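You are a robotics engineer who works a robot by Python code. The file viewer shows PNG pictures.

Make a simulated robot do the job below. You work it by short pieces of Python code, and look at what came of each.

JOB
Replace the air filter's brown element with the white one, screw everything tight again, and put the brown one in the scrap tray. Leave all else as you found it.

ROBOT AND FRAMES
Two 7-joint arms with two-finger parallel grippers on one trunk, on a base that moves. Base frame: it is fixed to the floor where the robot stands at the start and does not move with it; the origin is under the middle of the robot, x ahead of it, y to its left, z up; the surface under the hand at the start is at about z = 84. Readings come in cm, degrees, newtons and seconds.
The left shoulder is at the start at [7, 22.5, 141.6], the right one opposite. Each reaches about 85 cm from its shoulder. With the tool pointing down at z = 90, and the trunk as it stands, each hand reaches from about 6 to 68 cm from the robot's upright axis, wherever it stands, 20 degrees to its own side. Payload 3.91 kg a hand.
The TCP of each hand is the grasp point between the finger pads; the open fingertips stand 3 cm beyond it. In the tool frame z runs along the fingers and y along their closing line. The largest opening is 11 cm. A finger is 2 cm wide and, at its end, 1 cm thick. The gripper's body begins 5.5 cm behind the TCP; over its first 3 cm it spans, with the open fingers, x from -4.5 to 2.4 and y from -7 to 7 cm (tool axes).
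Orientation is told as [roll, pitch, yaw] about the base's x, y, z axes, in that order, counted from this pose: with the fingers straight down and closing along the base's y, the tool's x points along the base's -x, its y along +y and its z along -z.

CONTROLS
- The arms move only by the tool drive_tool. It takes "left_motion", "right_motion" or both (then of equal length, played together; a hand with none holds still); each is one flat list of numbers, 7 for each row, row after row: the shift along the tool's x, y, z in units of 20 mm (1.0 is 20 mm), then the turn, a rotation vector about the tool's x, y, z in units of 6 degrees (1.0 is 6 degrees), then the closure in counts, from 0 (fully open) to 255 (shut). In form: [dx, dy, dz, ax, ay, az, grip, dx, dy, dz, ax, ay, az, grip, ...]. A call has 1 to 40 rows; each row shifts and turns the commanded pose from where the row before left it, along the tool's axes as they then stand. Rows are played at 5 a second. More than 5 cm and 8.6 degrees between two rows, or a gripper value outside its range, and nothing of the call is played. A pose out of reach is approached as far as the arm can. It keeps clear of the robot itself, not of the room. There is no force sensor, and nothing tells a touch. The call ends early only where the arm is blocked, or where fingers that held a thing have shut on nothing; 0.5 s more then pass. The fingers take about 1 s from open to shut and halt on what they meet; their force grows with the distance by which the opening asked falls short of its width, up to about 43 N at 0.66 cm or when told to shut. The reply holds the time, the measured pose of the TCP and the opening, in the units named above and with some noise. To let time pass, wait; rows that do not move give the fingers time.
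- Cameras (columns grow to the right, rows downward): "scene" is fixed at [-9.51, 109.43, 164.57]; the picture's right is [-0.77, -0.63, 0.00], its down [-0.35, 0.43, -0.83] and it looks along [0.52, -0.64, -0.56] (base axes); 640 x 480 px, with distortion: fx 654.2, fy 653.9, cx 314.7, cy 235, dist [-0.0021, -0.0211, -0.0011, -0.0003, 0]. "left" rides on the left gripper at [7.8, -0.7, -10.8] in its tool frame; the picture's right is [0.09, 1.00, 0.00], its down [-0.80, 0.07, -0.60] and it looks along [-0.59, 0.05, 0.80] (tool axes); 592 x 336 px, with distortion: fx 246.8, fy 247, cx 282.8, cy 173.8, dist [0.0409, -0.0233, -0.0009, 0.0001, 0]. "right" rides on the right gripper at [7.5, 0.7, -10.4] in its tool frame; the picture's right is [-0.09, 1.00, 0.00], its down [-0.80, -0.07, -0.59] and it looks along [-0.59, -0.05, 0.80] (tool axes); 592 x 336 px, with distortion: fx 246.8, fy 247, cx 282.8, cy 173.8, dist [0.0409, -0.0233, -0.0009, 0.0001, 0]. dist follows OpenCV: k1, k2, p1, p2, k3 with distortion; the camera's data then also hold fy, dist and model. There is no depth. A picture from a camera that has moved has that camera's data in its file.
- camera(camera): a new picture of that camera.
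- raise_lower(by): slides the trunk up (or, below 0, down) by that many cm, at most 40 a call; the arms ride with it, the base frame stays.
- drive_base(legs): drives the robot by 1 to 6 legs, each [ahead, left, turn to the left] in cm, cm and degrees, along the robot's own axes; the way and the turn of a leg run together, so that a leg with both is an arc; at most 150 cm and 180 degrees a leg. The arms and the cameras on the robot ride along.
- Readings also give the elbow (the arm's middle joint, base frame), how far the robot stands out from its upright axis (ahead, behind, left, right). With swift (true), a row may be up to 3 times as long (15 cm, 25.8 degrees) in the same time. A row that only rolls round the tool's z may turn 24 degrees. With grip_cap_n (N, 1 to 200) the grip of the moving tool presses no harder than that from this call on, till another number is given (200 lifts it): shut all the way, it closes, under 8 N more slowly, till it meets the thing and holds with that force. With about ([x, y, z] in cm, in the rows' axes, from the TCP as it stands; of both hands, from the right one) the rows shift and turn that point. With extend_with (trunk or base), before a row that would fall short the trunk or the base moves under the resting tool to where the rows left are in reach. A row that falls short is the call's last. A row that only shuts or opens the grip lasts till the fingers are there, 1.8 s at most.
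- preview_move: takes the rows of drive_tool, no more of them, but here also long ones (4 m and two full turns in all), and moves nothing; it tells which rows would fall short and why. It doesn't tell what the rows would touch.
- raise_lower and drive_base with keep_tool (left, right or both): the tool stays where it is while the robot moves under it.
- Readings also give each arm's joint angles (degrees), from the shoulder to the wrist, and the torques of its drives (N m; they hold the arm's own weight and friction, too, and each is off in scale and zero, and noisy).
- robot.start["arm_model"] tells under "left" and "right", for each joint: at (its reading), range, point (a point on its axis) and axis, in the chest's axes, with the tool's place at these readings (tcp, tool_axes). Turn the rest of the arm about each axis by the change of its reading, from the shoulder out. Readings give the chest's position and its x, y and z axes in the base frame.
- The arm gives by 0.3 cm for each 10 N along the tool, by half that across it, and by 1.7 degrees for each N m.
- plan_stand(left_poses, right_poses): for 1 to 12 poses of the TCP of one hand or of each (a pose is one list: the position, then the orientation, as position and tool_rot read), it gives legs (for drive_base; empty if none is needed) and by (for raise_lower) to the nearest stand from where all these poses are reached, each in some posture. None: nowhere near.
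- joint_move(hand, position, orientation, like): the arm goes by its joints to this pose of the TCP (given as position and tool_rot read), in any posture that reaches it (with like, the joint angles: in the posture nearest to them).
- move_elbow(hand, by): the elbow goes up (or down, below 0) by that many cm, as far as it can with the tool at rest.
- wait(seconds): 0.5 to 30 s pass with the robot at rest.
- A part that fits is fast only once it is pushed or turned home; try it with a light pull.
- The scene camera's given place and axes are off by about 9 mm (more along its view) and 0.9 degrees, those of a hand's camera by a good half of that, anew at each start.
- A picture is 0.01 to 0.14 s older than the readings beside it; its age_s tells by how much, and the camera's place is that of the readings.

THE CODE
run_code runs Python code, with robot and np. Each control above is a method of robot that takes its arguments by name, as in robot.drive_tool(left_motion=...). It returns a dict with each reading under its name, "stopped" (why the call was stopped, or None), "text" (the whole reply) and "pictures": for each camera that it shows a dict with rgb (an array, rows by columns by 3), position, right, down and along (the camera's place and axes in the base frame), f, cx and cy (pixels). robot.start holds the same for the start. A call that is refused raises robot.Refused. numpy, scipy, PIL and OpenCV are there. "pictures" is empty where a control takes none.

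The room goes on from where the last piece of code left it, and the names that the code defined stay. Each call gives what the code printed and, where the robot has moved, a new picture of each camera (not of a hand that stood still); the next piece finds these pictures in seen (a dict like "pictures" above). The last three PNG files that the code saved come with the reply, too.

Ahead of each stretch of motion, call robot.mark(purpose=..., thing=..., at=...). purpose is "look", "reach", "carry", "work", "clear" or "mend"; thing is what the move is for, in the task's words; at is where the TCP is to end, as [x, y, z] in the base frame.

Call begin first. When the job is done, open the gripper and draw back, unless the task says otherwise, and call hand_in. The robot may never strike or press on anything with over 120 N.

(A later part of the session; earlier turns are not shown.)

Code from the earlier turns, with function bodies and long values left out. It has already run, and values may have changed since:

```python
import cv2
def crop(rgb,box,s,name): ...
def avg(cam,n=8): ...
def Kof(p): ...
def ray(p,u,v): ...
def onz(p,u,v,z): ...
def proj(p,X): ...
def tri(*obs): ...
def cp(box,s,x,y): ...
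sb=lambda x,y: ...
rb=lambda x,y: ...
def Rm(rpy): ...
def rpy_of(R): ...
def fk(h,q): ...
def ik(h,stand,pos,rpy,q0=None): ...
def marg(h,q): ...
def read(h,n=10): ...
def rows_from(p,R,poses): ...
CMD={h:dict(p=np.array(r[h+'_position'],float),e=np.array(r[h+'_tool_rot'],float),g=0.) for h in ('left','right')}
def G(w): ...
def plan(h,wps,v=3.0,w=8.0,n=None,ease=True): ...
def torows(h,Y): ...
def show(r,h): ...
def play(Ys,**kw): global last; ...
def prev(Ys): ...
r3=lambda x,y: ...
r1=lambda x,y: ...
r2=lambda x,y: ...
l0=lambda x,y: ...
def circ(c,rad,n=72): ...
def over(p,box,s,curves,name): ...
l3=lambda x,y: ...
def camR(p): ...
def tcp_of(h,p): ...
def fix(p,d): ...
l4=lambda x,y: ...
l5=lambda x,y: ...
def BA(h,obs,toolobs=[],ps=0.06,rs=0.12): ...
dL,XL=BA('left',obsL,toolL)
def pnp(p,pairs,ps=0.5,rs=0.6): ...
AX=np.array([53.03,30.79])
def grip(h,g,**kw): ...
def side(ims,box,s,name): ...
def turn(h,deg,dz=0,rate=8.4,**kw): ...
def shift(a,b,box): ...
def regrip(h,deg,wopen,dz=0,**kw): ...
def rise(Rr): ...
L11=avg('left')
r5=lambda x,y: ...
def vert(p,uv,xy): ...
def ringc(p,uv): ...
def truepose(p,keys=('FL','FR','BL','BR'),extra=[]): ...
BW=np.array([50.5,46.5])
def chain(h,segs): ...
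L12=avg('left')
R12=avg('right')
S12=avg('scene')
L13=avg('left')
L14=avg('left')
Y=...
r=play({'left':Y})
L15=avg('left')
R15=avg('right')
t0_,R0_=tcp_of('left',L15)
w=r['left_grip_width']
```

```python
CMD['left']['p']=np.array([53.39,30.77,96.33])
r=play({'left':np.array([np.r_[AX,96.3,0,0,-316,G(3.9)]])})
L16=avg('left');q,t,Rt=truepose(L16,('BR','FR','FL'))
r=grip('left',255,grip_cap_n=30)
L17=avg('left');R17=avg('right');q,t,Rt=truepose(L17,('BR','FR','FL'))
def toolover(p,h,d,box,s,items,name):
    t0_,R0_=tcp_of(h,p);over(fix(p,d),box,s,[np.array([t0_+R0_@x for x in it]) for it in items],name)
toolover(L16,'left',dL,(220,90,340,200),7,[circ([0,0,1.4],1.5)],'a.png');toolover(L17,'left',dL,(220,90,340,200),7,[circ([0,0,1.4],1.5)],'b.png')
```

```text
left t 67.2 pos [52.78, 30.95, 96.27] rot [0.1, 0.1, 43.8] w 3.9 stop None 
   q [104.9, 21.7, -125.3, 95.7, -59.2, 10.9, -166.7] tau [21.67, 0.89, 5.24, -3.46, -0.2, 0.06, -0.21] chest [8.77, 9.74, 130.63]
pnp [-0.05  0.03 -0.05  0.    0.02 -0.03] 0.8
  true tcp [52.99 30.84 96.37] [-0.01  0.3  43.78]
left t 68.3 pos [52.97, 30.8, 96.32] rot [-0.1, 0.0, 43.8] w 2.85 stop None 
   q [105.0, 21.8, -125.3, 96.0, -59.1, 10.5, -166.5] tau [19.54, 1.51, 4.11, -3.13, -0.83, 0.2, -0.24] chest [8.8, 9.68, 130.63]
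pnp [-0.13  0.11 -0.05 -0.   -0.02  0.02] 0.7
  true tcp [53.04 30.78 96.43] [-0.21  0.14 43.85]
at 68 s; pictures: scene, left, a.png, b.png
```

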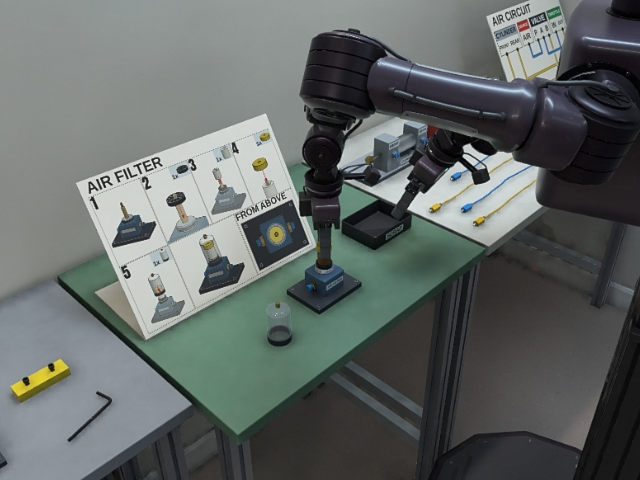

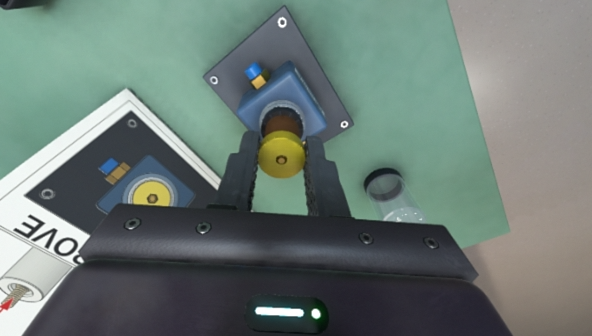

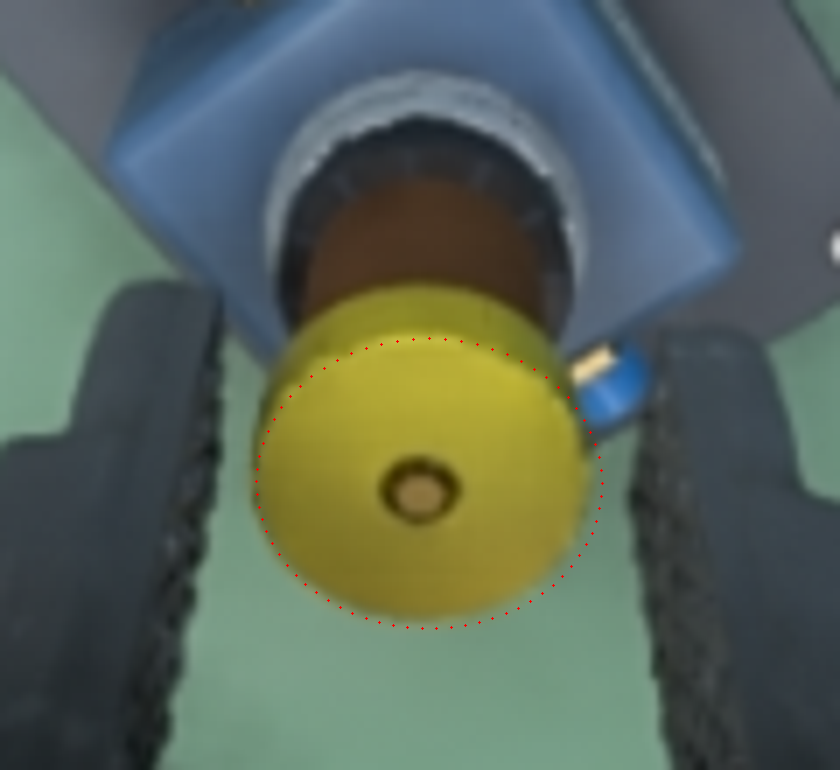

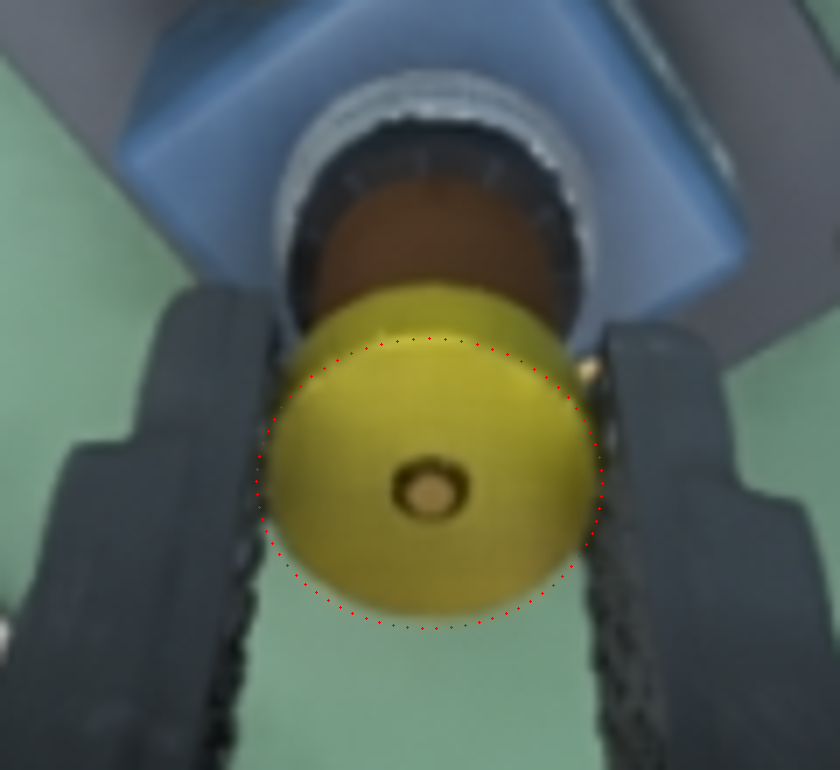

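```python
def turn(h,deg,dz=0,rate=8.4,dxy=(0,0),**kw):
    c=CMD[h];d=np.r_[dxy,dz]
    if rate<=8.5:
        Y=plan(h,[(c['p']+d,c['e']+[0,0,deg],c['g'])],w=rate)
    else:
        s=np.sign(deg);n=int(np.ceil((abs(deg)-16)/rate));st=np.r_[8,np.full(n,(abs(deg)-16)/n),8]*s
        sh=np.vstack([np.r_[dxy,dz/2],np.zeros((n,3)),[0,0,dz/2]])
        Y=np.array([np.r_[c['p']+b,c['e']+[0,0,a],c['g']] for a,b in zip(np.cumsum(st),np.cumsum(sh,0))])
    return play({h:Y},**kw)
CMD['left']['p'][:2]=AX+[-0.05,0.05]
robot.mark(purpose='work',thing='yellow nut (unscrew)',at=[53.03,30.79,96.6])
r=turn('left',335,0.28,rate=18,dxy=(0.05,-0.05))
L18=avg('left');R18=avg('right');q,t,Rt=truepose(L18,('BR','FR','FL'))
side([L17,L18],(230,90,330,200),7,'a.png');side([R17,R18],(450,90,570,210),6,'b.png')
```

```text
left t 72.7 pos [52.94, 30.85, 96.35] rot [0.0, 0.0, 18.9] w 2.85 stop None 
   q [91.6, 27.3, -106.4, 93.1, -74.2, 0.2, 161.3] tau [20.42, 1.79, 5.9, -0.75, -0.94, 0.39, -0.14] chest [8.9, 9.71, 130.69]
pnp [ 0.05  0.07 -0.15  0.    0.01  0.  ] 0.5
  true tcp [53.02 30.76 96.53] [ 0.04  0.02 18.67]
at 73 s; pictures: scene, left, a.png, b.png
```

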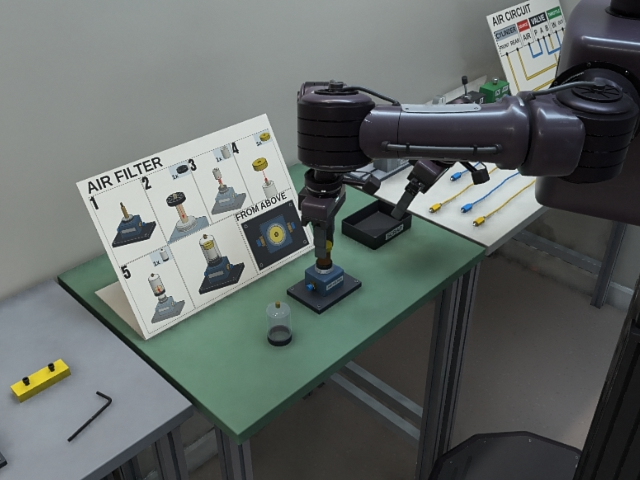

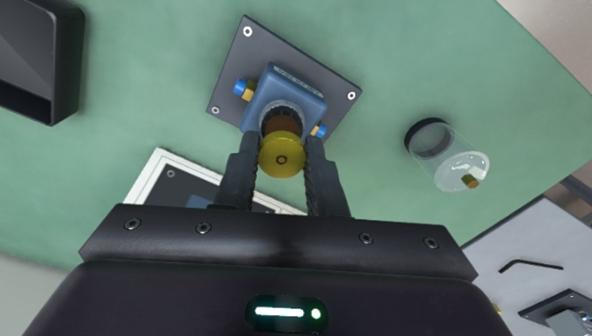

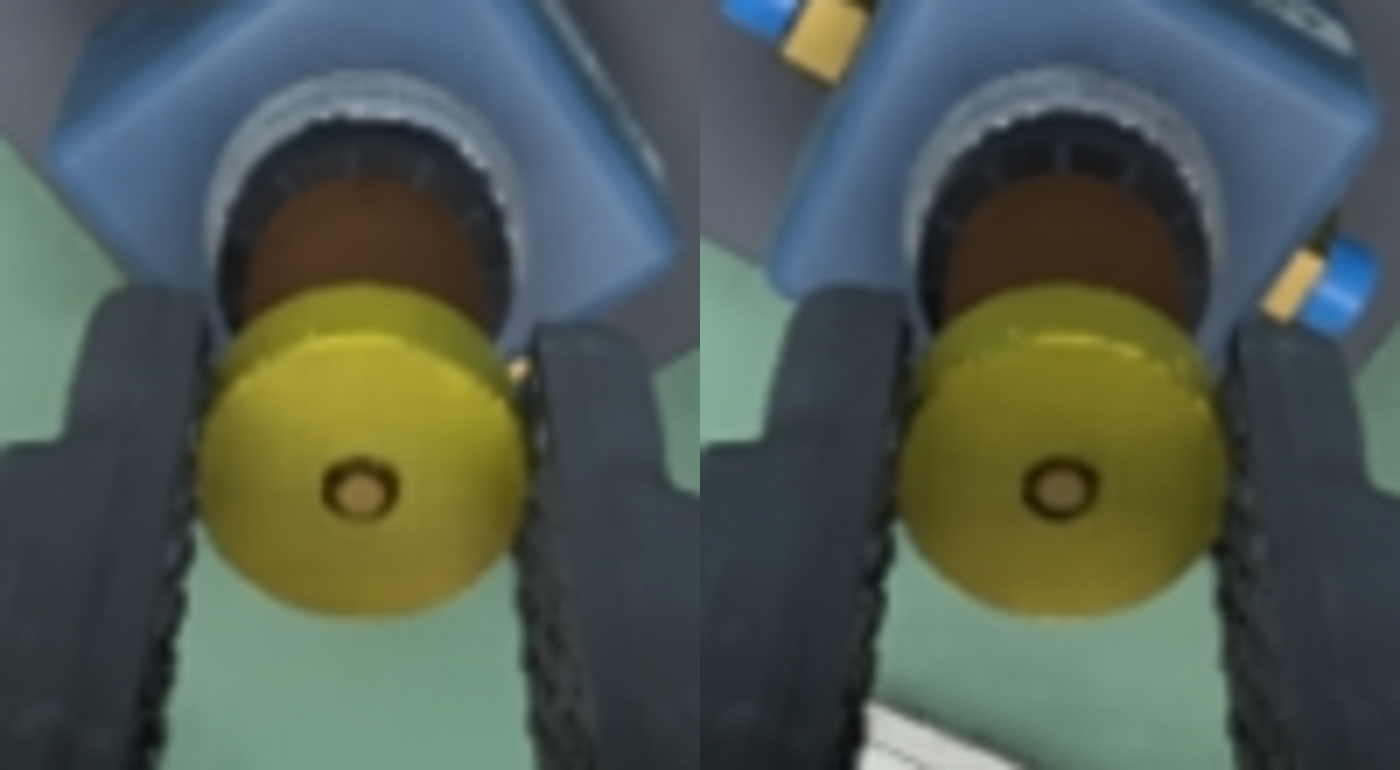

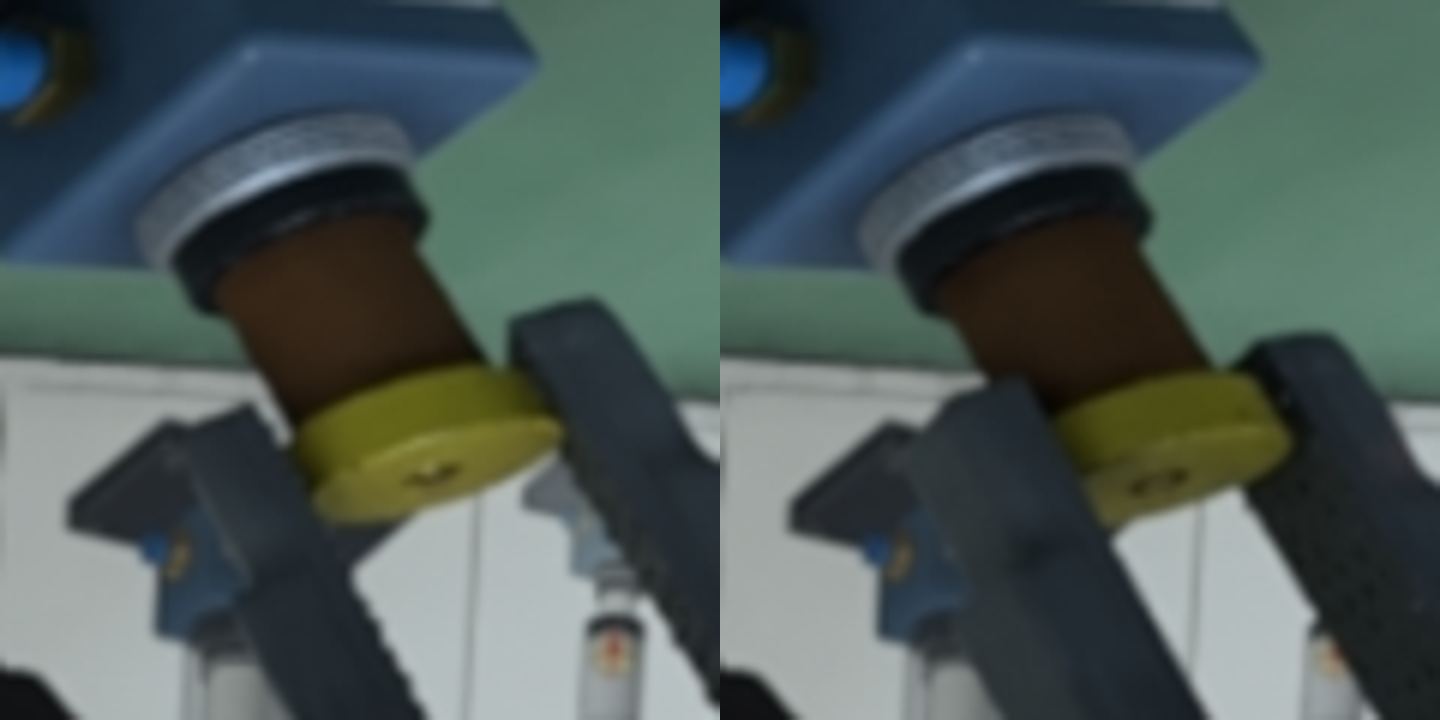

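```python
def nutrise(Rr):
    a=shift(R17,Rr,(440,70,540,100))[0];b,q=shift(R17,Rr,(510,146,532,174));return (b-a),round((b-a)[1]/10.5,2),q
def nutoff(p):
    s,q=shift(L17,p,(271,150,292,169));t0_,R0_=tcp_of('left',p)
    dy=(s[0]+0.0*s[1])*0.061;return s,R0_[:2,1]*dy
def nut_regrip(deg,dz):
    grip('left',G(4.1));p=avg('left',4);s,d=nutoff(p);print('open offset px',s,'->',d)
    turn('left',deg,dz,rate=23,dxy=d);p=avg('left',4);print('after rewind',nutoff(p));return grip('left',255)
r=nut_regrip(-335,-0.19)
L19=avg('left');R19=avg('right')
r=turn('left',335,0.3,rate=18)
L20=avg('left');R20=avg('right');q,t,Rt=truepose(L20,('BR','FR','FL'))
print(nutrise(R18),nutrise(R19),nutrise(R20),CMD['left'])
side([L19,L20],(230,90,330,200),7,'a.png');side([R19,R20],(450,90,570,210),6,'b.png')
```

```text
left t 73.6 pos [52.91, 30.92, 96.48] rot [0.0, 0.1, 19.0] w 4.07 stop None 
   q [91.6, 27.4, -106.4, 93.1, -74.3, 0.3, 161.3] tau [20.62, 1.63, 5.85, -1.58, -0.17, -0.01, -0.13] chest [8.61, 9.64, 130.58]
open offset px [-2.12  0.12] -> [ 0.04 -0.12]
left t 77.3 pos [52.57, 30.69, 96.34] rot [0.1, 0.0, 43.6] w 4.07 stop None 
   q [109.9, 18.2, -132.4, 97.3, -52.3, 14.3, -162.8] tau [20.98, 1.55, 5.28, -4.04, -0.21, 0.02, -0.14] chest [8.53, 9.75, 130.56]
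after rewind (array([-1.25,  3.  ]), array([ 0.05, -0.06]))
left t 78.2 pos [52.87, 30.56, 96.4] rot [0.1, 0.1, 43.5] w 2.86 stop None 
   q [109.9, 18.1, -132.4, 97.2, -52.3, 14.5, -162.9] tau [20.05, 1.73, 4.19, -3.63, -0.17, 0.05, -0.16] chest [8.52, 9.72, 130.57]
left t 82.6 pos [52.75, 30.67, 96.54] rot [0.1, 0.2, 19.1] w 2.86 stop None 
   q [93.5, 26.7, -108.4, 93.5, -73.2, 2.0, 162.4] tau [22.2, 0.34, 7.39, -1.74, 0.18, 0.22, -0.2] chest [8.58, 9.84, 130.39]
pnp [-0.05  0.06 -0.06 -0.   -0.   -0.  ] 0.3
  true tcp [52.84 30.69 96.62] [ 0.06  0.39 18.92]
(array([0.25, 0.62]), np.float64(0.06), 0.89) (array([0.12, 0.75]), np.float64(0.07), 0.99) (array([0.75, 1.38]), np.float64(0.13), 0.86) {'p': array([53.07, 30.67, 96.69]), 'e': array([ 0.,  0., 19.]), 'g': np.float64(255.0)}
at 83 s; pictures: scene, a.png, b.png
```

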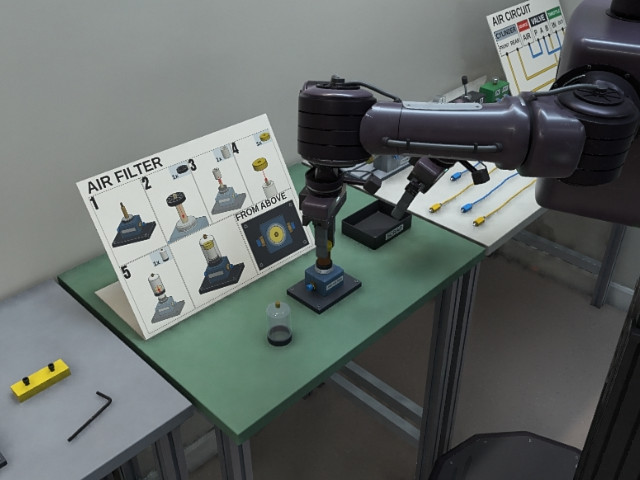

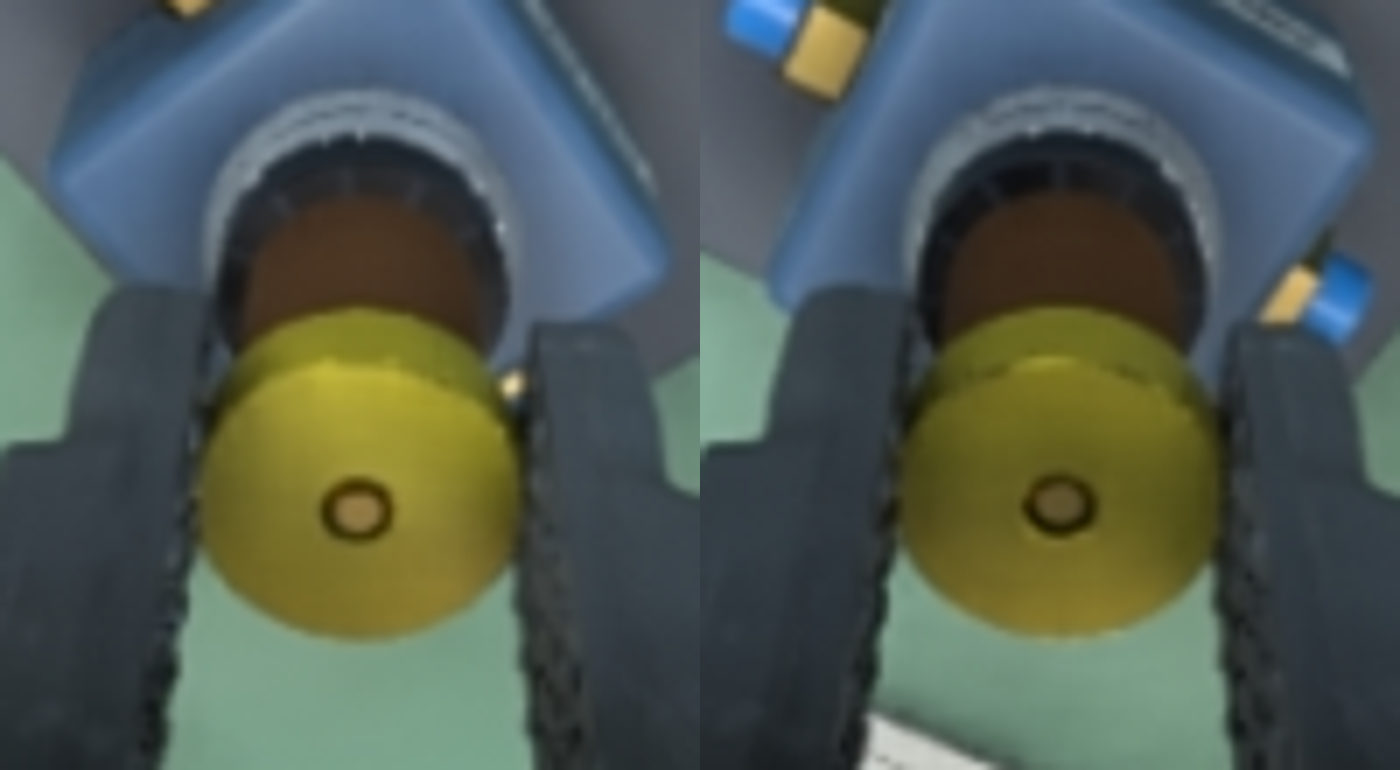

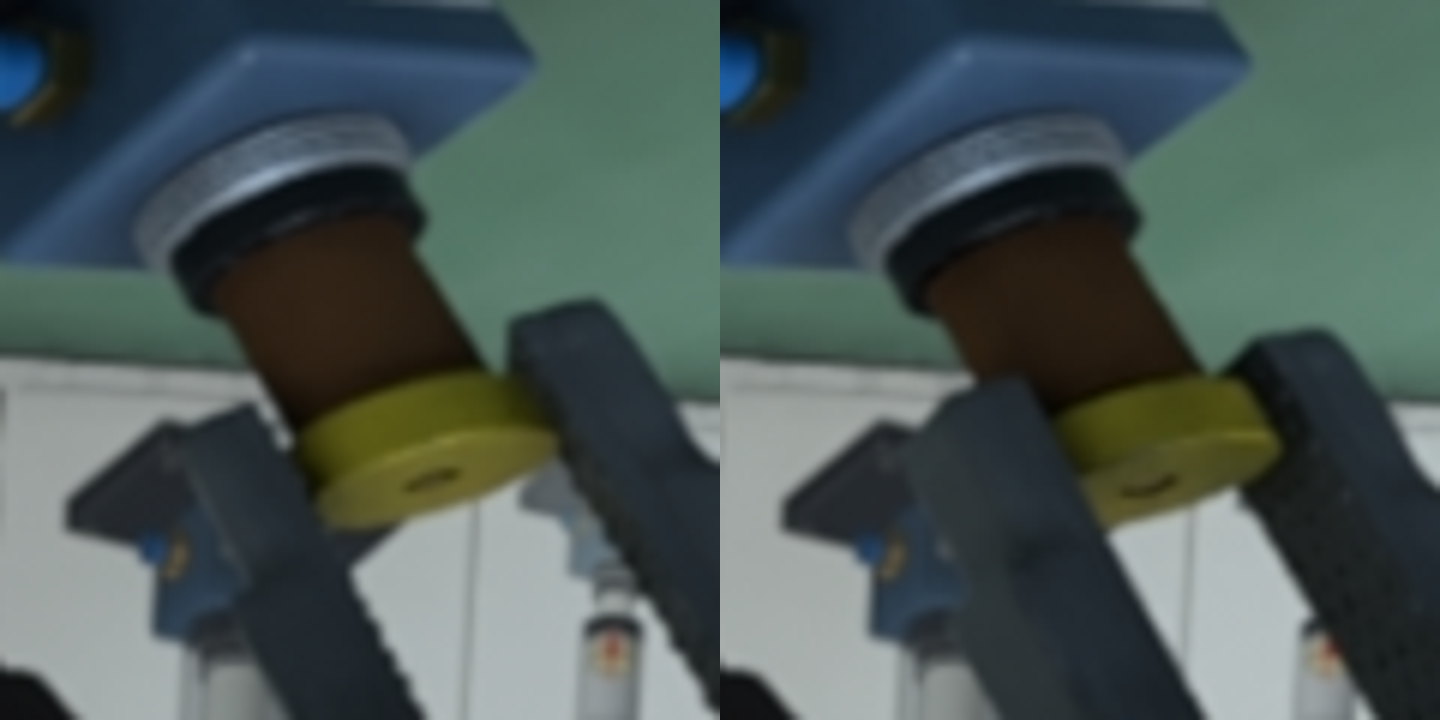

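```python
def intool(p,h,d,uv,zt):
    t0_,R0_=tcp_of(h,p);o,dd=ray(fix(p,d),*uv);o=R0_.T@(o-t0_);dd=R0_.T@dd;return o+dd*(zt-o[2])/dd[2]
def yellowc(p):
    a=p['rgb'].astype(float);m=((np.minimum(a[...,0],a[...,1]*1.15)-a[...,2])>25)&(a[...,1]>0.78*a[...,0])
    M=np.zeros_like(m);M[118:195,245:320]=m[118:195,245:320]
    cs,_=cv2.findContours(M.astype(np.uint8),cv2.RETR_EXTERNAL,cv2.CHAIN_APPROX_NONE);c=cv2.convexHull(max(cs,key=cv2.contourArea));mm=cv2.moments(c)
    return np.array([mm['m10'],mm['m01']])/mm['m00'],mm['m00']
for p in (L15,L16,L17,L18,L19,L20): c,a=yellowc(p);print(c,a,intool(p,'left',dL,c,1.85))
NREF=intool(L17,'left',dL,yellowc(L17)[0],1.85)
def nut_regrip(deg,z):
    h='left';s=np.sign(deg);grip(h,G(4.1));turn(h,deg-6*s,z-CMD[h]['p'][2],rate=23)
    p=avg(h,4);o=intool(p,h,dL,yellowc(p)[0],1.85)-NREF;d=(Rm(CMD[h]['e'])@o)[:2];print('off',o,d)
    assert np.linalg.norm(d)<0.5
    CMD[h]['p'][:2]=AX-d
    play({h:np.array([np.r_[AX,z,CMD[h]['e']+[0,0,6*s],G(4.1)],np.r_[AX,z,CMD[h]['e']+[0,0,6*s],255]])})
nut_regrip(-335,96.45)
L19=avg('left');R19=avg('right')
r=turn('left',335,0.3,rate=18)
L20=avg('left');R20=avg('right');q,t,Rt=truepose(L20,('BR','FR','FL'))
print(nutrise(R19),nutrise(R20),CMD['left'])
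side([L19,L20],(230,90,330,200),7,'a.png');side([R19,R20],(450,90,570,210),6,'b.png')
```

```text
[286.24 150.67] 1996.5 [0.41 0.29 1.85]
[280.62 153.81] 1960.5 [ 0.15 -0.03  1.85]
[281.7  153.89] 1880.5 [0.15 0.04 1.85]
[281.29 153.99] 1816.5 [0.14 0.01 1.85]
[281.42 157.02] 1826.0 [-0.08  0.04  1.85]
[281.06 156.99] 1777.5 [-0.08  0.02  1.85]
left t 83.6 pos [52.69, 30.53, 96.67] rot [0.1, 0.3, 18.6] w 4.16 stop None 
   q [93.6, 26.5, -108.3, 93.5, -73.3, 2.2, 162.1] tau [20.82, 1.83, 6.0, -1.83, -0.17, 0.03, -0.19] chest [8.7, 9.84, 130.46]
left t 87.1 pos [52.77, 30.67, 96.31] rot [-0.2, 0.0, 49.5] w 4.16 stop None 
   q [108.8, 19.1, -130.7, 97.1, -53.9, 13.3, -157.7] tau [21.28, 2.01, 4.91, -3.73, -0.13, -0.01, -0.11] chest [8.74, 9.7, 130.53]
off [-0.32 -0.04  0.  ] [0.24 0.22]
left t 88.2 pos [53.1, 30.95, 96.4] rot [-0.2, 0.0, 43.6] w 2.85 stop None 
   q [109.3, 18.7, -131.8, 96.6, -52.8, 14.2, -163.7] tau [20.89, 1.78, 4.85, -4.03, -0.36, 0.13, -0.2] chest [8.76, 9.71, 130.52]
left t 92.6 pos [53.08, 30.85, 96.44] rot [-0.1, 0.0, 18.8] w 2.85 stop None 
   q [92.3, 27.2, -107.3, 92.9, -73.4, 1.1, 161.2] tau [25.58, 3.24, 7.45, -2.41, -0.87, -0.24, -0.13] chest [8.9, 9.81, 130.52]
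pnp [-0.04  0.03 -0.06  0.   -0.   -0.  ] 0.2
  true tcp [53.2  30.83 96.51] [-0.18  0.28 18.74]
(array([1.  , 1.75]), np.float64(0.17), 0.99) (array([1.5 , 2.75]), np.float64(0.26), 0.93) {'p': array([53.03, 30.79, 96.75]), 'e': array([ 0.,  0., 19.]), 'g': np.float64(255.0)}
at 93 s; pictures: scene, left, a.png, b.png
```

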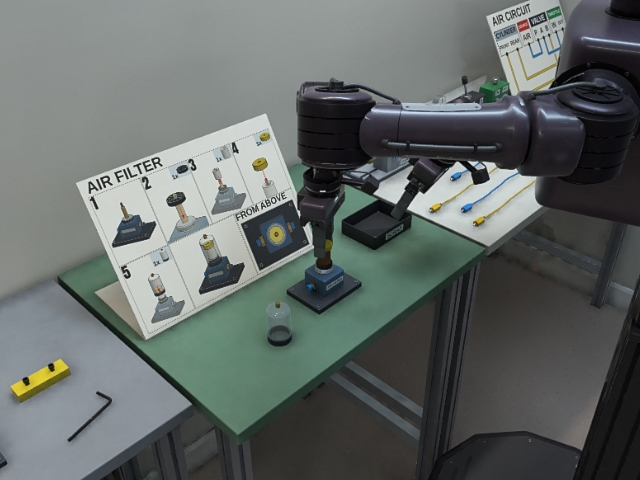

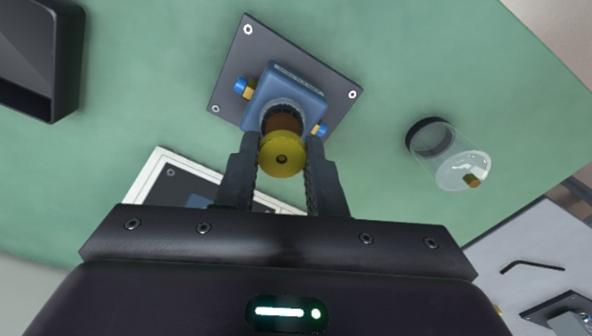

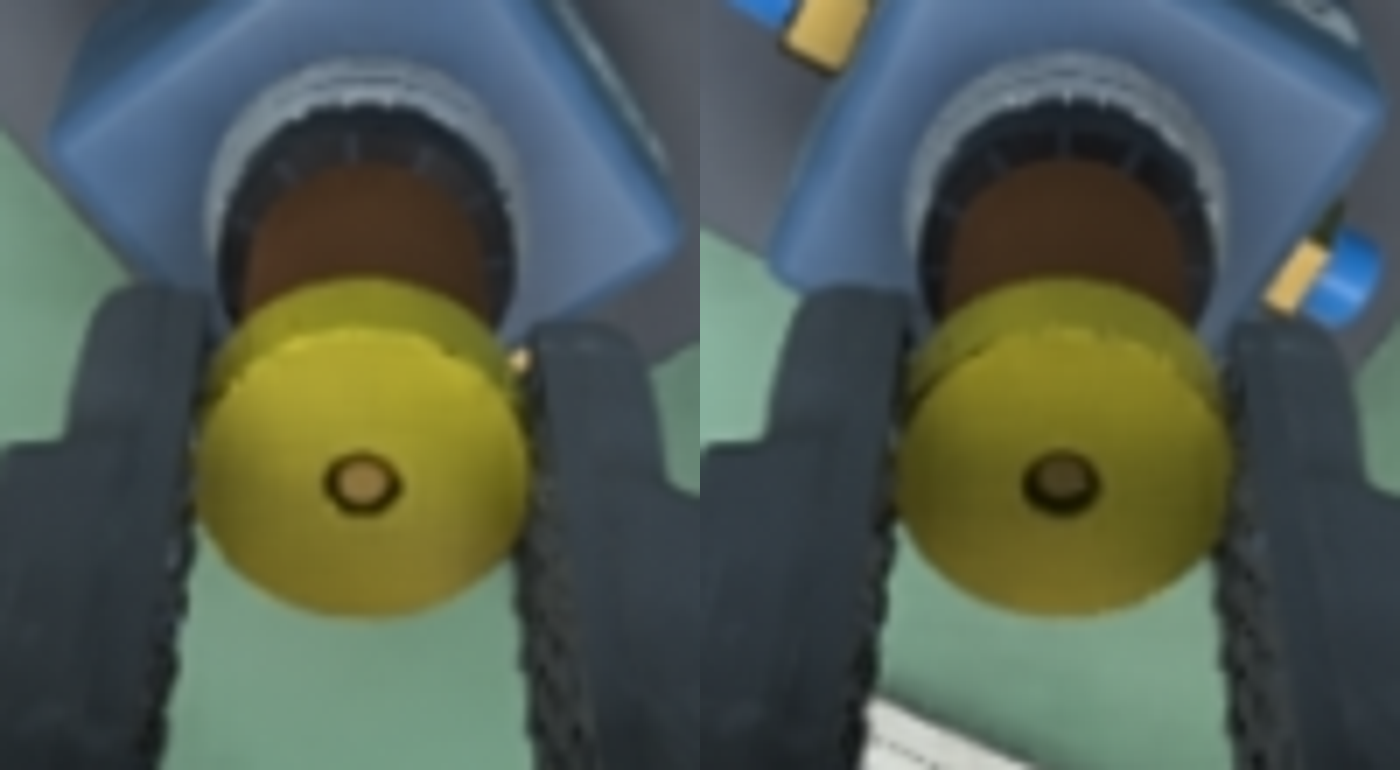

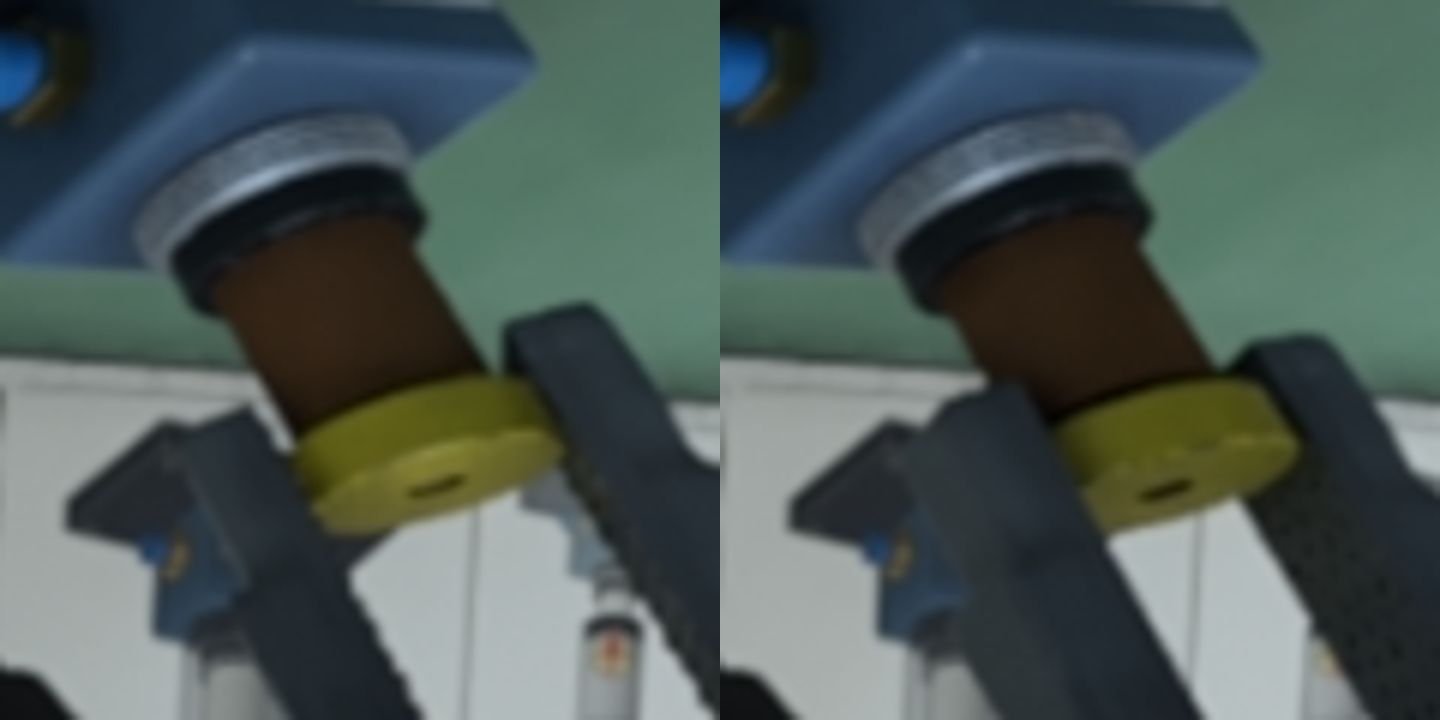

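```python
NREF=NREF-[0.05,0.02,0]
nut_regrip(-335,96.62)
L19=avg('left');R19=avg('right');q,t,Rt=truepose(L19,('BR','FR','FL'))
r=turn('left',335,0.3,rate=18)
L20=avg('left');R20=avg('right');q,t,Rt=truepose(L20,('BR','FR','FL'))
print(nutrise(R19),nutrise(R20),CMD['left'])
side([L19,L20],(230,90,330,200),7,'a.png');side([R19,R20],(450,90,570,210),6,'b.png')
```

```text
left t 93.9 pos [52.99, 30.94, 96.73] rot [0.0, 0.0, 18.4] w 4.14 stop None 
   q [92.5, 27.1, -107.3, 92.8, -73.7, 1.4, 160.7] tau [20.56, 1.85, 6.0, -1.81, -0.12, -0.03, -0.16] chest [8.66, 9.76, 130.57]
left t 97.9 pos [53.11, 30.87, 96.49] rot [0.2, 0.0, 49.7] w 4.14 stop None 
   q [110.7, 17.3, -133.4, 96.7, -51.5, 15.6, -156.5] tau [20.42, 2.25, 4.84, -4.01, -0.25, -0.03, -0.16] chest [8.72, 9.73, 130.54]
off [0.04 0.12 0.  ] [-0.11  0.05]
left t 99.2 pos [53.13, 30.89, 96.51] rot [0.1, 0.2, 43.6] w 2.85 stop None 
   q [111.6, 17.2, -134.4, 97.2, -50.3, 16.1, -162.2] tau [20.7, 1.18, 4.53, -3.96, -0.54, 0.16, -0.11] chest [8.74, 9.74, 130.54]
pnp [ 0.09  0.05  0.01 -0.    0.01 -0.  ] 0.5
  true tcp [53.14 30.86 96.72] [-0.04  0.44 43.4 ]
left t 103.7 pos [52.98, 30.97, 96.73] rot [-0.1, -0.1, 18.9] w 2.85 stop None 
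   q [92.5, 27.3, -107.0, 93.2, -73.8, 1.1, 161.4] tau [22.59, 2.78, 5.9, -2.64, -1.01, -0.06, -0.17] chest [8.81, 9.72, 130.53]
pnp [-0.05 -0.05 -0.26  0.01 -0.01  0.02] 0.6
  true tcp [53.11 30.8  96.82] [-0.16  0.03 18.88]
(array([1.5 , 2.62]), np.float64(0.25), 0.98) (array([1.88, 3.38]), np.float64(0.32), 0.93) {'p': array([53.03, 30.79, 96.92]), 'e': array([ 0.,  0., 19.]), 'g': np.float64(255.0)}
at 104 s; pictures: scene, a.png, b.png
```

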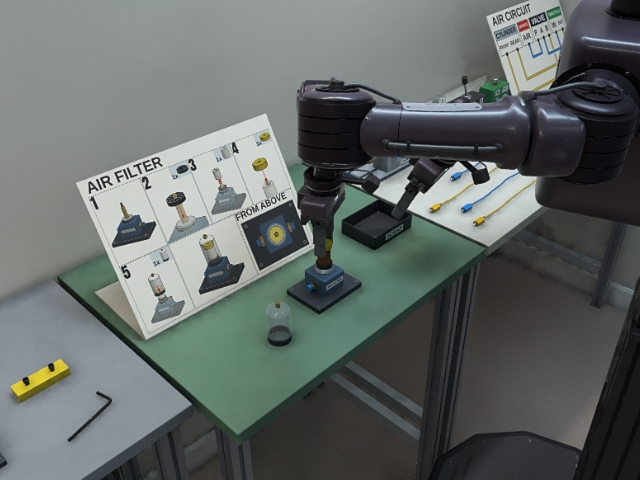

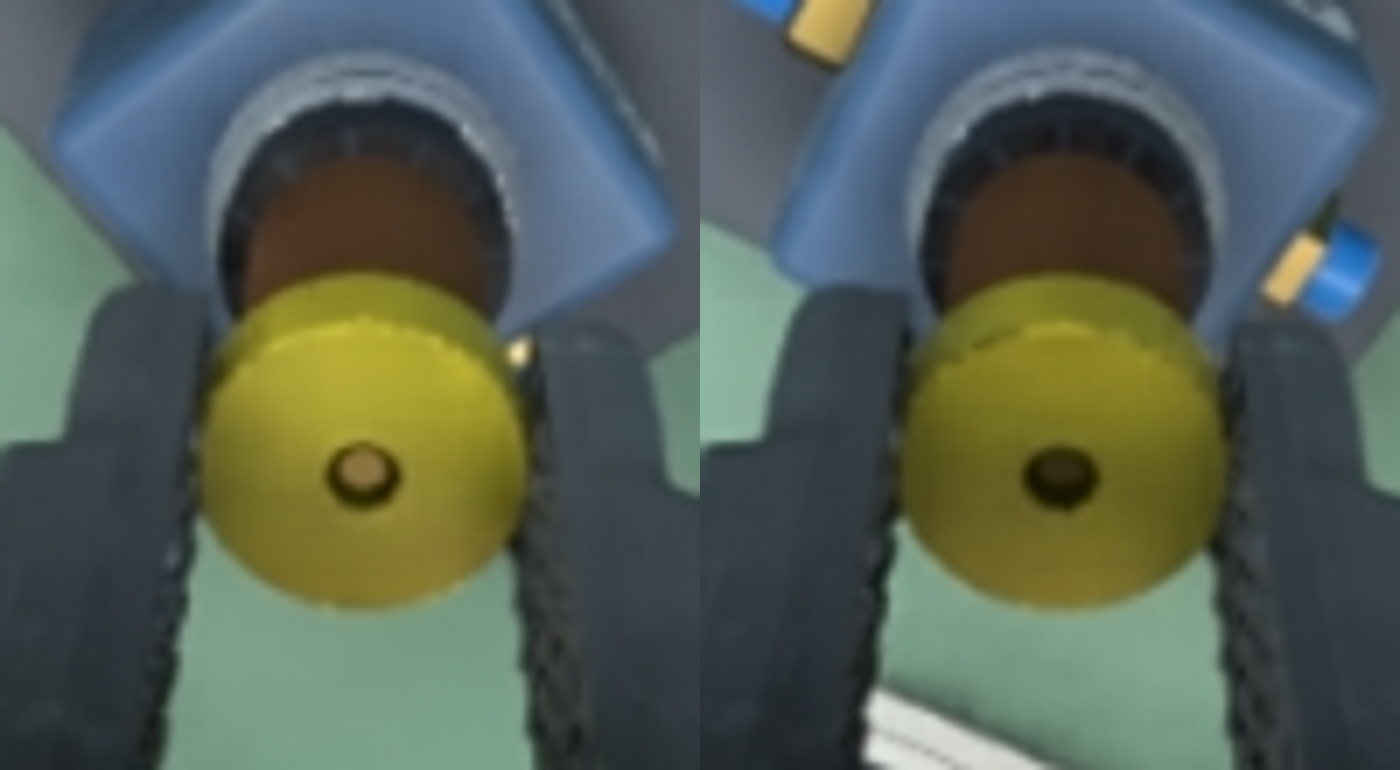

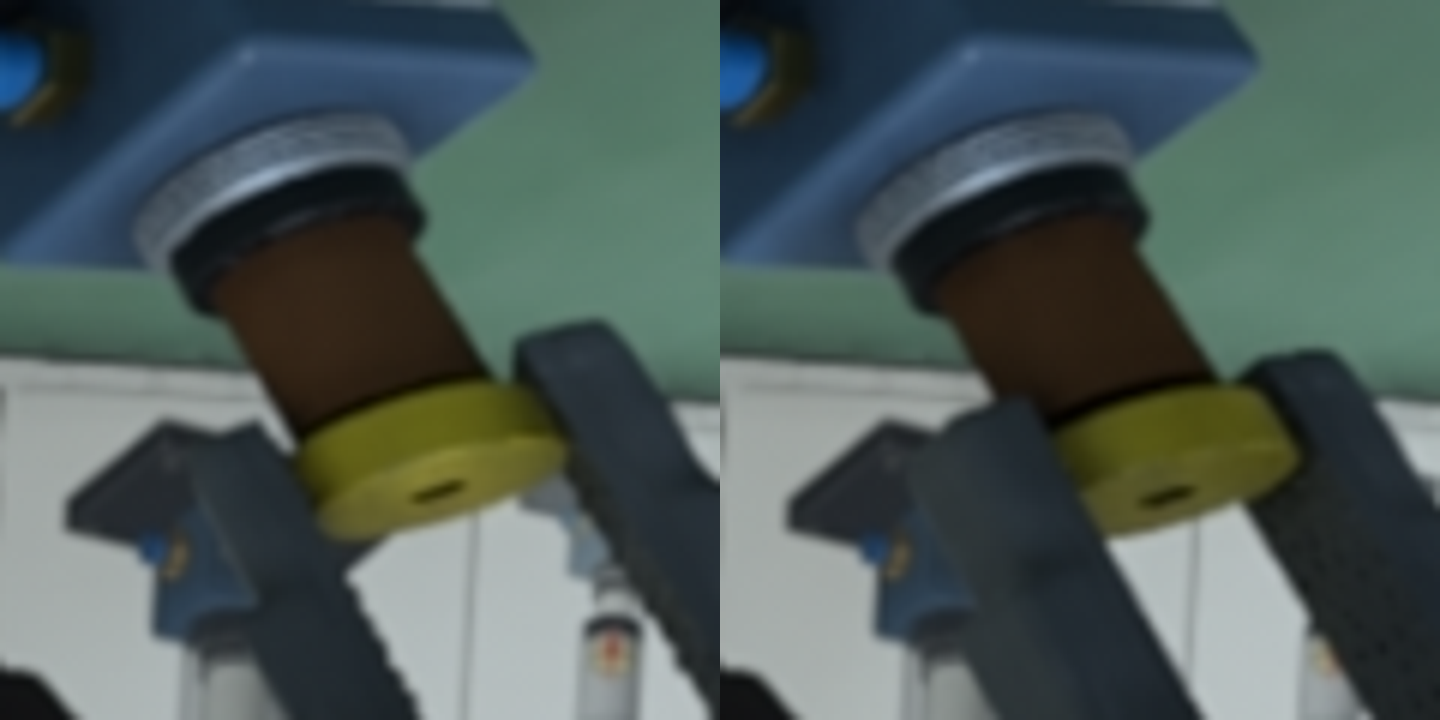

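```python
def holec(p,guess=None):
    if guess is None: guess=yellowc(p)[0]+[0,5.5]
    x0,y0=int(guess[0])-10,int(guess[1])-10;s=8
    g=cv2.resize(p['rgb'][y0:y0+21,x0:x0+21,1].astype(np.float32),None,fx=s,fy=s,interpolation=cv2.INTER_CUBIC)
    m=(g<0.68*np.median(g)).astype(np.uint8);c=cv2.convexHull(cv2.findNonZero(m));mm=cv2.moments(c)
    return np.array([x0,y0])+(np.array([mm['m10'],mm['m01']])/mm['m00']+0.5)/s-0.5,mm['m00']/s/s
for p in (L15,L16,L17,L18,L19,L20): c,a=holec(p);print(c,a,intool(p,'left',dL,c,1.4))
HREF=intool(L17,'left',dL,holec(L17)[0],1.4)
def show(r,h): print(h,'t',r['clock'],r[h+'_position'],r[h+'_tool_rot'],'w',r[h+'_grip_width'],r['stopped'],'q7',r[h+'_joint angles'][6],'tau',r[h+'_joint torques'])
def nut_regrip(deg,z,**kw):
    h='left';s=np.sign(deg);grip(h,G(4.1));turn(h,deg-6*s,z-CMD[h]['p'][2],rate=23)
    p=avg(h,4);c,a=holec(p);o=intool(p,h,dL,c,1.4)-HREF;d=(Rm(CMD[h]['e'])@o)[:2];print('off',o,d,a)
    assert np.linalg.norm(d)<0.5 and 50<a<110
    CMD[h]['p'][:2]=AX-d
    play({h:np.array([np.r_[AX,z,CMD[h]['e']+[0,0,6*s],G(4.1)],np.r_[AX,z,CMD[h]['e']+[0,0,6*s],255]])},**kw)
nst=4
for k in range(2):
    nut_regrip(-335,96.3+0.078*nst)
    L19=avg('left');R19=avg('right')
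    r=turn('left',335,0.3,rate=18);nst+=1
    L20=avg('left');R20=avg('right');q,t,Rt=truepose(L20,('BR','FR','FL'))
    a,b=nutrise(R19),nutrise(R20);print(nst,a,b)
    if b[1]-a[1]>0.14 or b[2]<0.8: break
side([L19,L20],(230,90,330,200),7,'a.png');side([R19,R20],(450,90,570,210),6,'b.png')
```

```text
[285.52 156.35] 81.3671875 [0.28 0.26 1.4 ]
[279.42 159.63] 78.65625 [ 0.01 -0.09  1.4 ]
[280.94 159.36] 73.5546875 [0.03 0.   1.4 ]
[281.02 159.31] 81.2578125 [0.04 0.01 1.4 ]
[281.39 157.85] 73.546875 [0.15 0.02 1.4 ]
[281.03 157.94] 77.6328125 [ 0.14 -0.    1.4 ]
left t 104.8 [52.81, 30.92, 96.85] [-0.1, -0.1, 18.4] w 4.06 None q7 161.0 tau [21.94, 2.02, 6.2, -1.75, -0.23, -0.03, -0.15]
left t 108.5 [53.09, 31.07, 96.45] [0.2, 0.1, 49.4] w 4.06 None q7 -157.8 tau [20.49, 2.09, 4.66, -3.83, -0.11, -0.08, -0.1]
off [-0.07 -0.05 -0.  ] [0.08 0.02] 74.9765625
left t 110.0 [53.04, 30.9, 96.55] [0.1, 0.0, 43.7] w 2.86 None q7 -162.9 tau [19.67, 1.81, 4.07, -3.53, -0.23, 0.03, -0.15]
left t 114.4 [52.97, 30.99, 96.73] [-0.2, 0.3, 18.7] w 2.86 None q7 161.4 tau [21.37, 2.28, 5.46, -3.29, -0.8, -0.41, -0.16]
pnp [-0.16 -0.01 -0.08  0.   -0.02  0.02] 0.4
  true tcp [53.09 30.89 96.88] [-0.45  0.42 18.54]
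5 (array([2.12, 3.38]), np.float64(0.32), 0.98) (array([4.12, 5.75]), np.float64(0.55), 0.92)
at 114 s; pictures: scene, a.png, b.png
```

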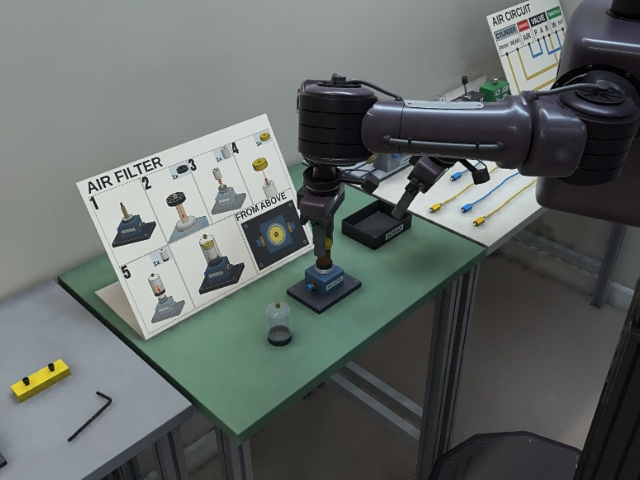

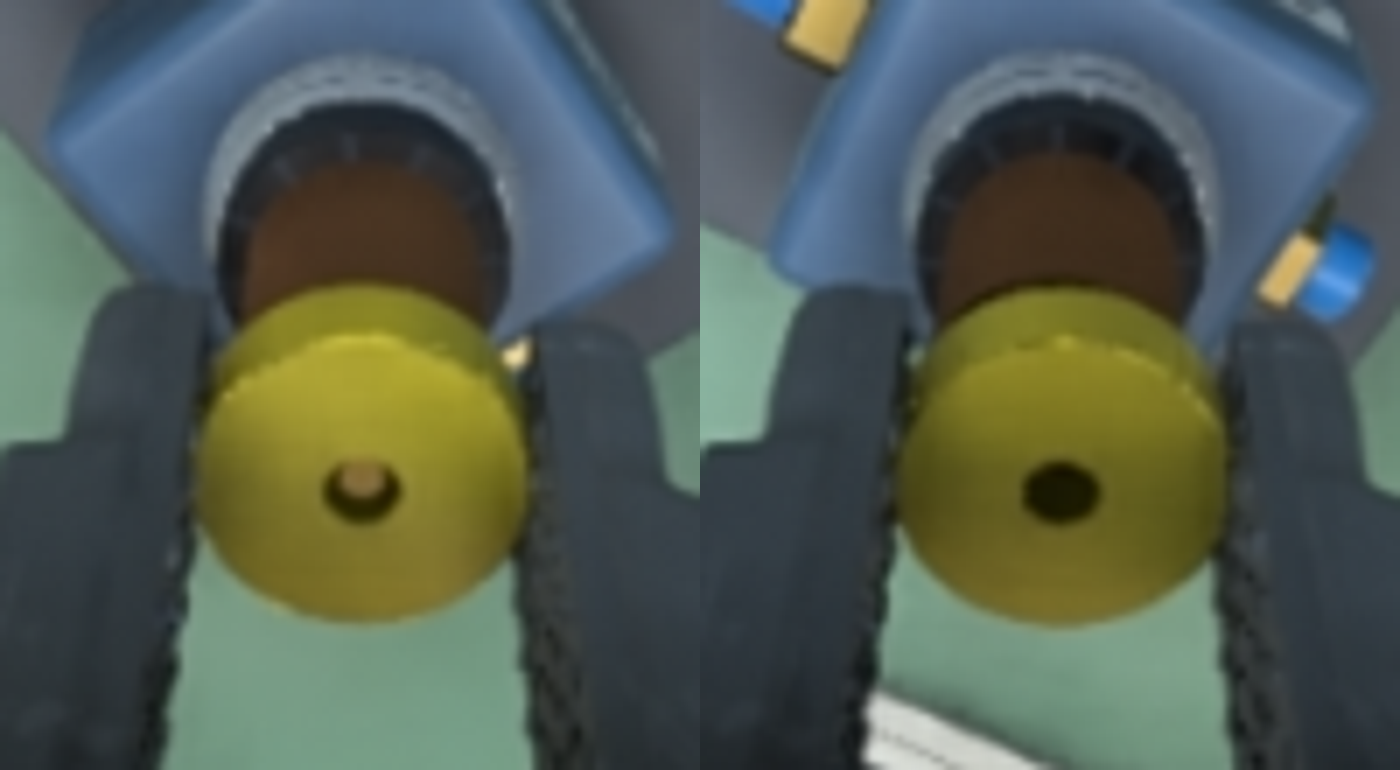

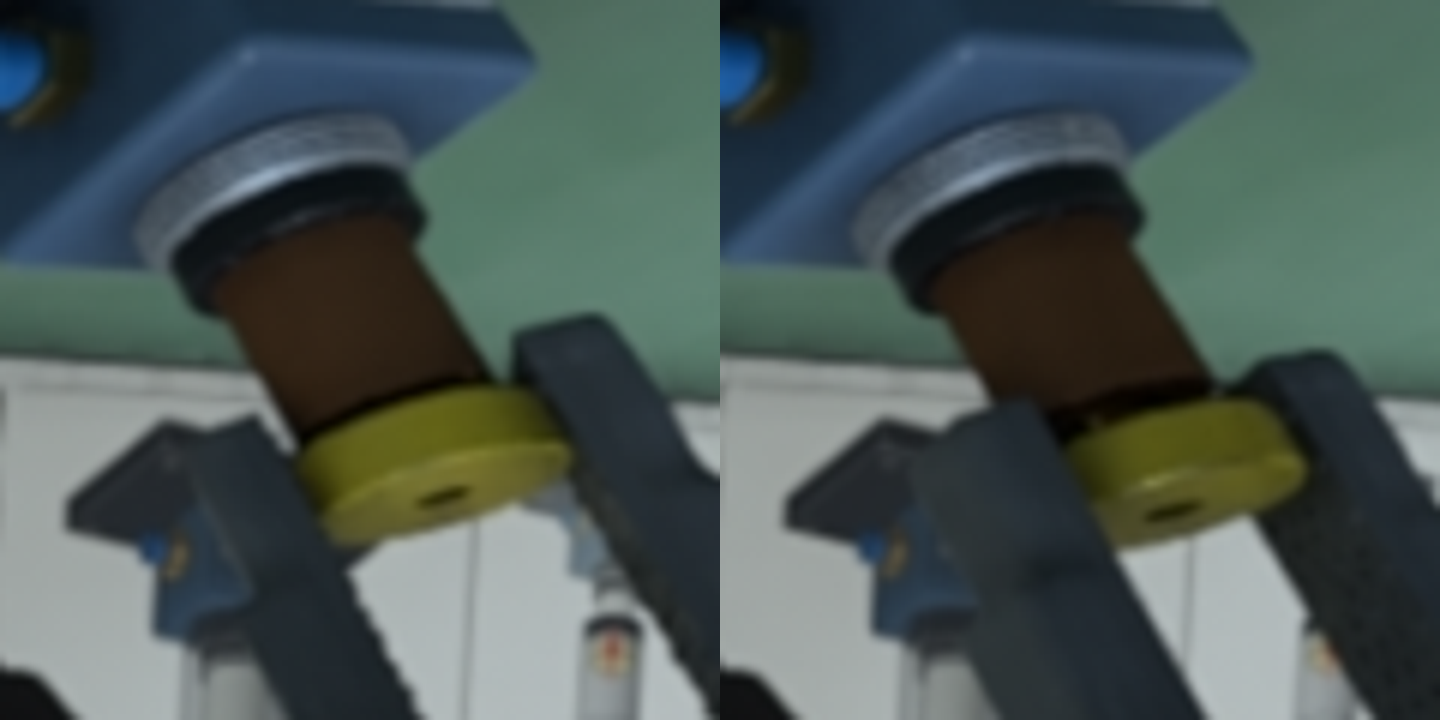

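```python
LN_ON=L19;RN_ON=R19;LN_FREE=L20
robot.mark(purpose='carry',thing='yellow nut',at=[53.03,30.79,97.4])
CMD['left']['p']=np.array([53.03,30.94,96.88])
r=play({'left':plan('left',[([*AX,97.35],[0,0,19],255)],v=0.3,ease=False)})
L21=avg('left');R21=avg('right');q,t,Rt=truepose(L21,('BR','FR','FL'));print(nutrise(R21),holec(L20),holec(L21))
side([L20,L21],(230,90,330,200),7,'a.png');side([R20,R21],(450,90,570,210),6,'b.png')
```

```text
left t 115.3 [53.17, 30.81, 97.32] [0.0, 0.2, 18.4] w 2.86 None q7 161.5 tau [21.72, 0.9, 6.21, -2.28, -0.24, 0.1, -0.24]
pnp [ 0.06  0.06  0.05 -0.    0.    0.01] 0.2
  true tcp [53.09 30.8  97.4 ] [-0.19  0.4  18.34]
(array([-8.12,  9.38]), np.float64(0.89), 0.46) (array([281.06, 159.99]), 78.9921875) (array([281.06, 160.04]), 79.3046875)
at 115 s; pictures: scene, left, a.png, b.png
```

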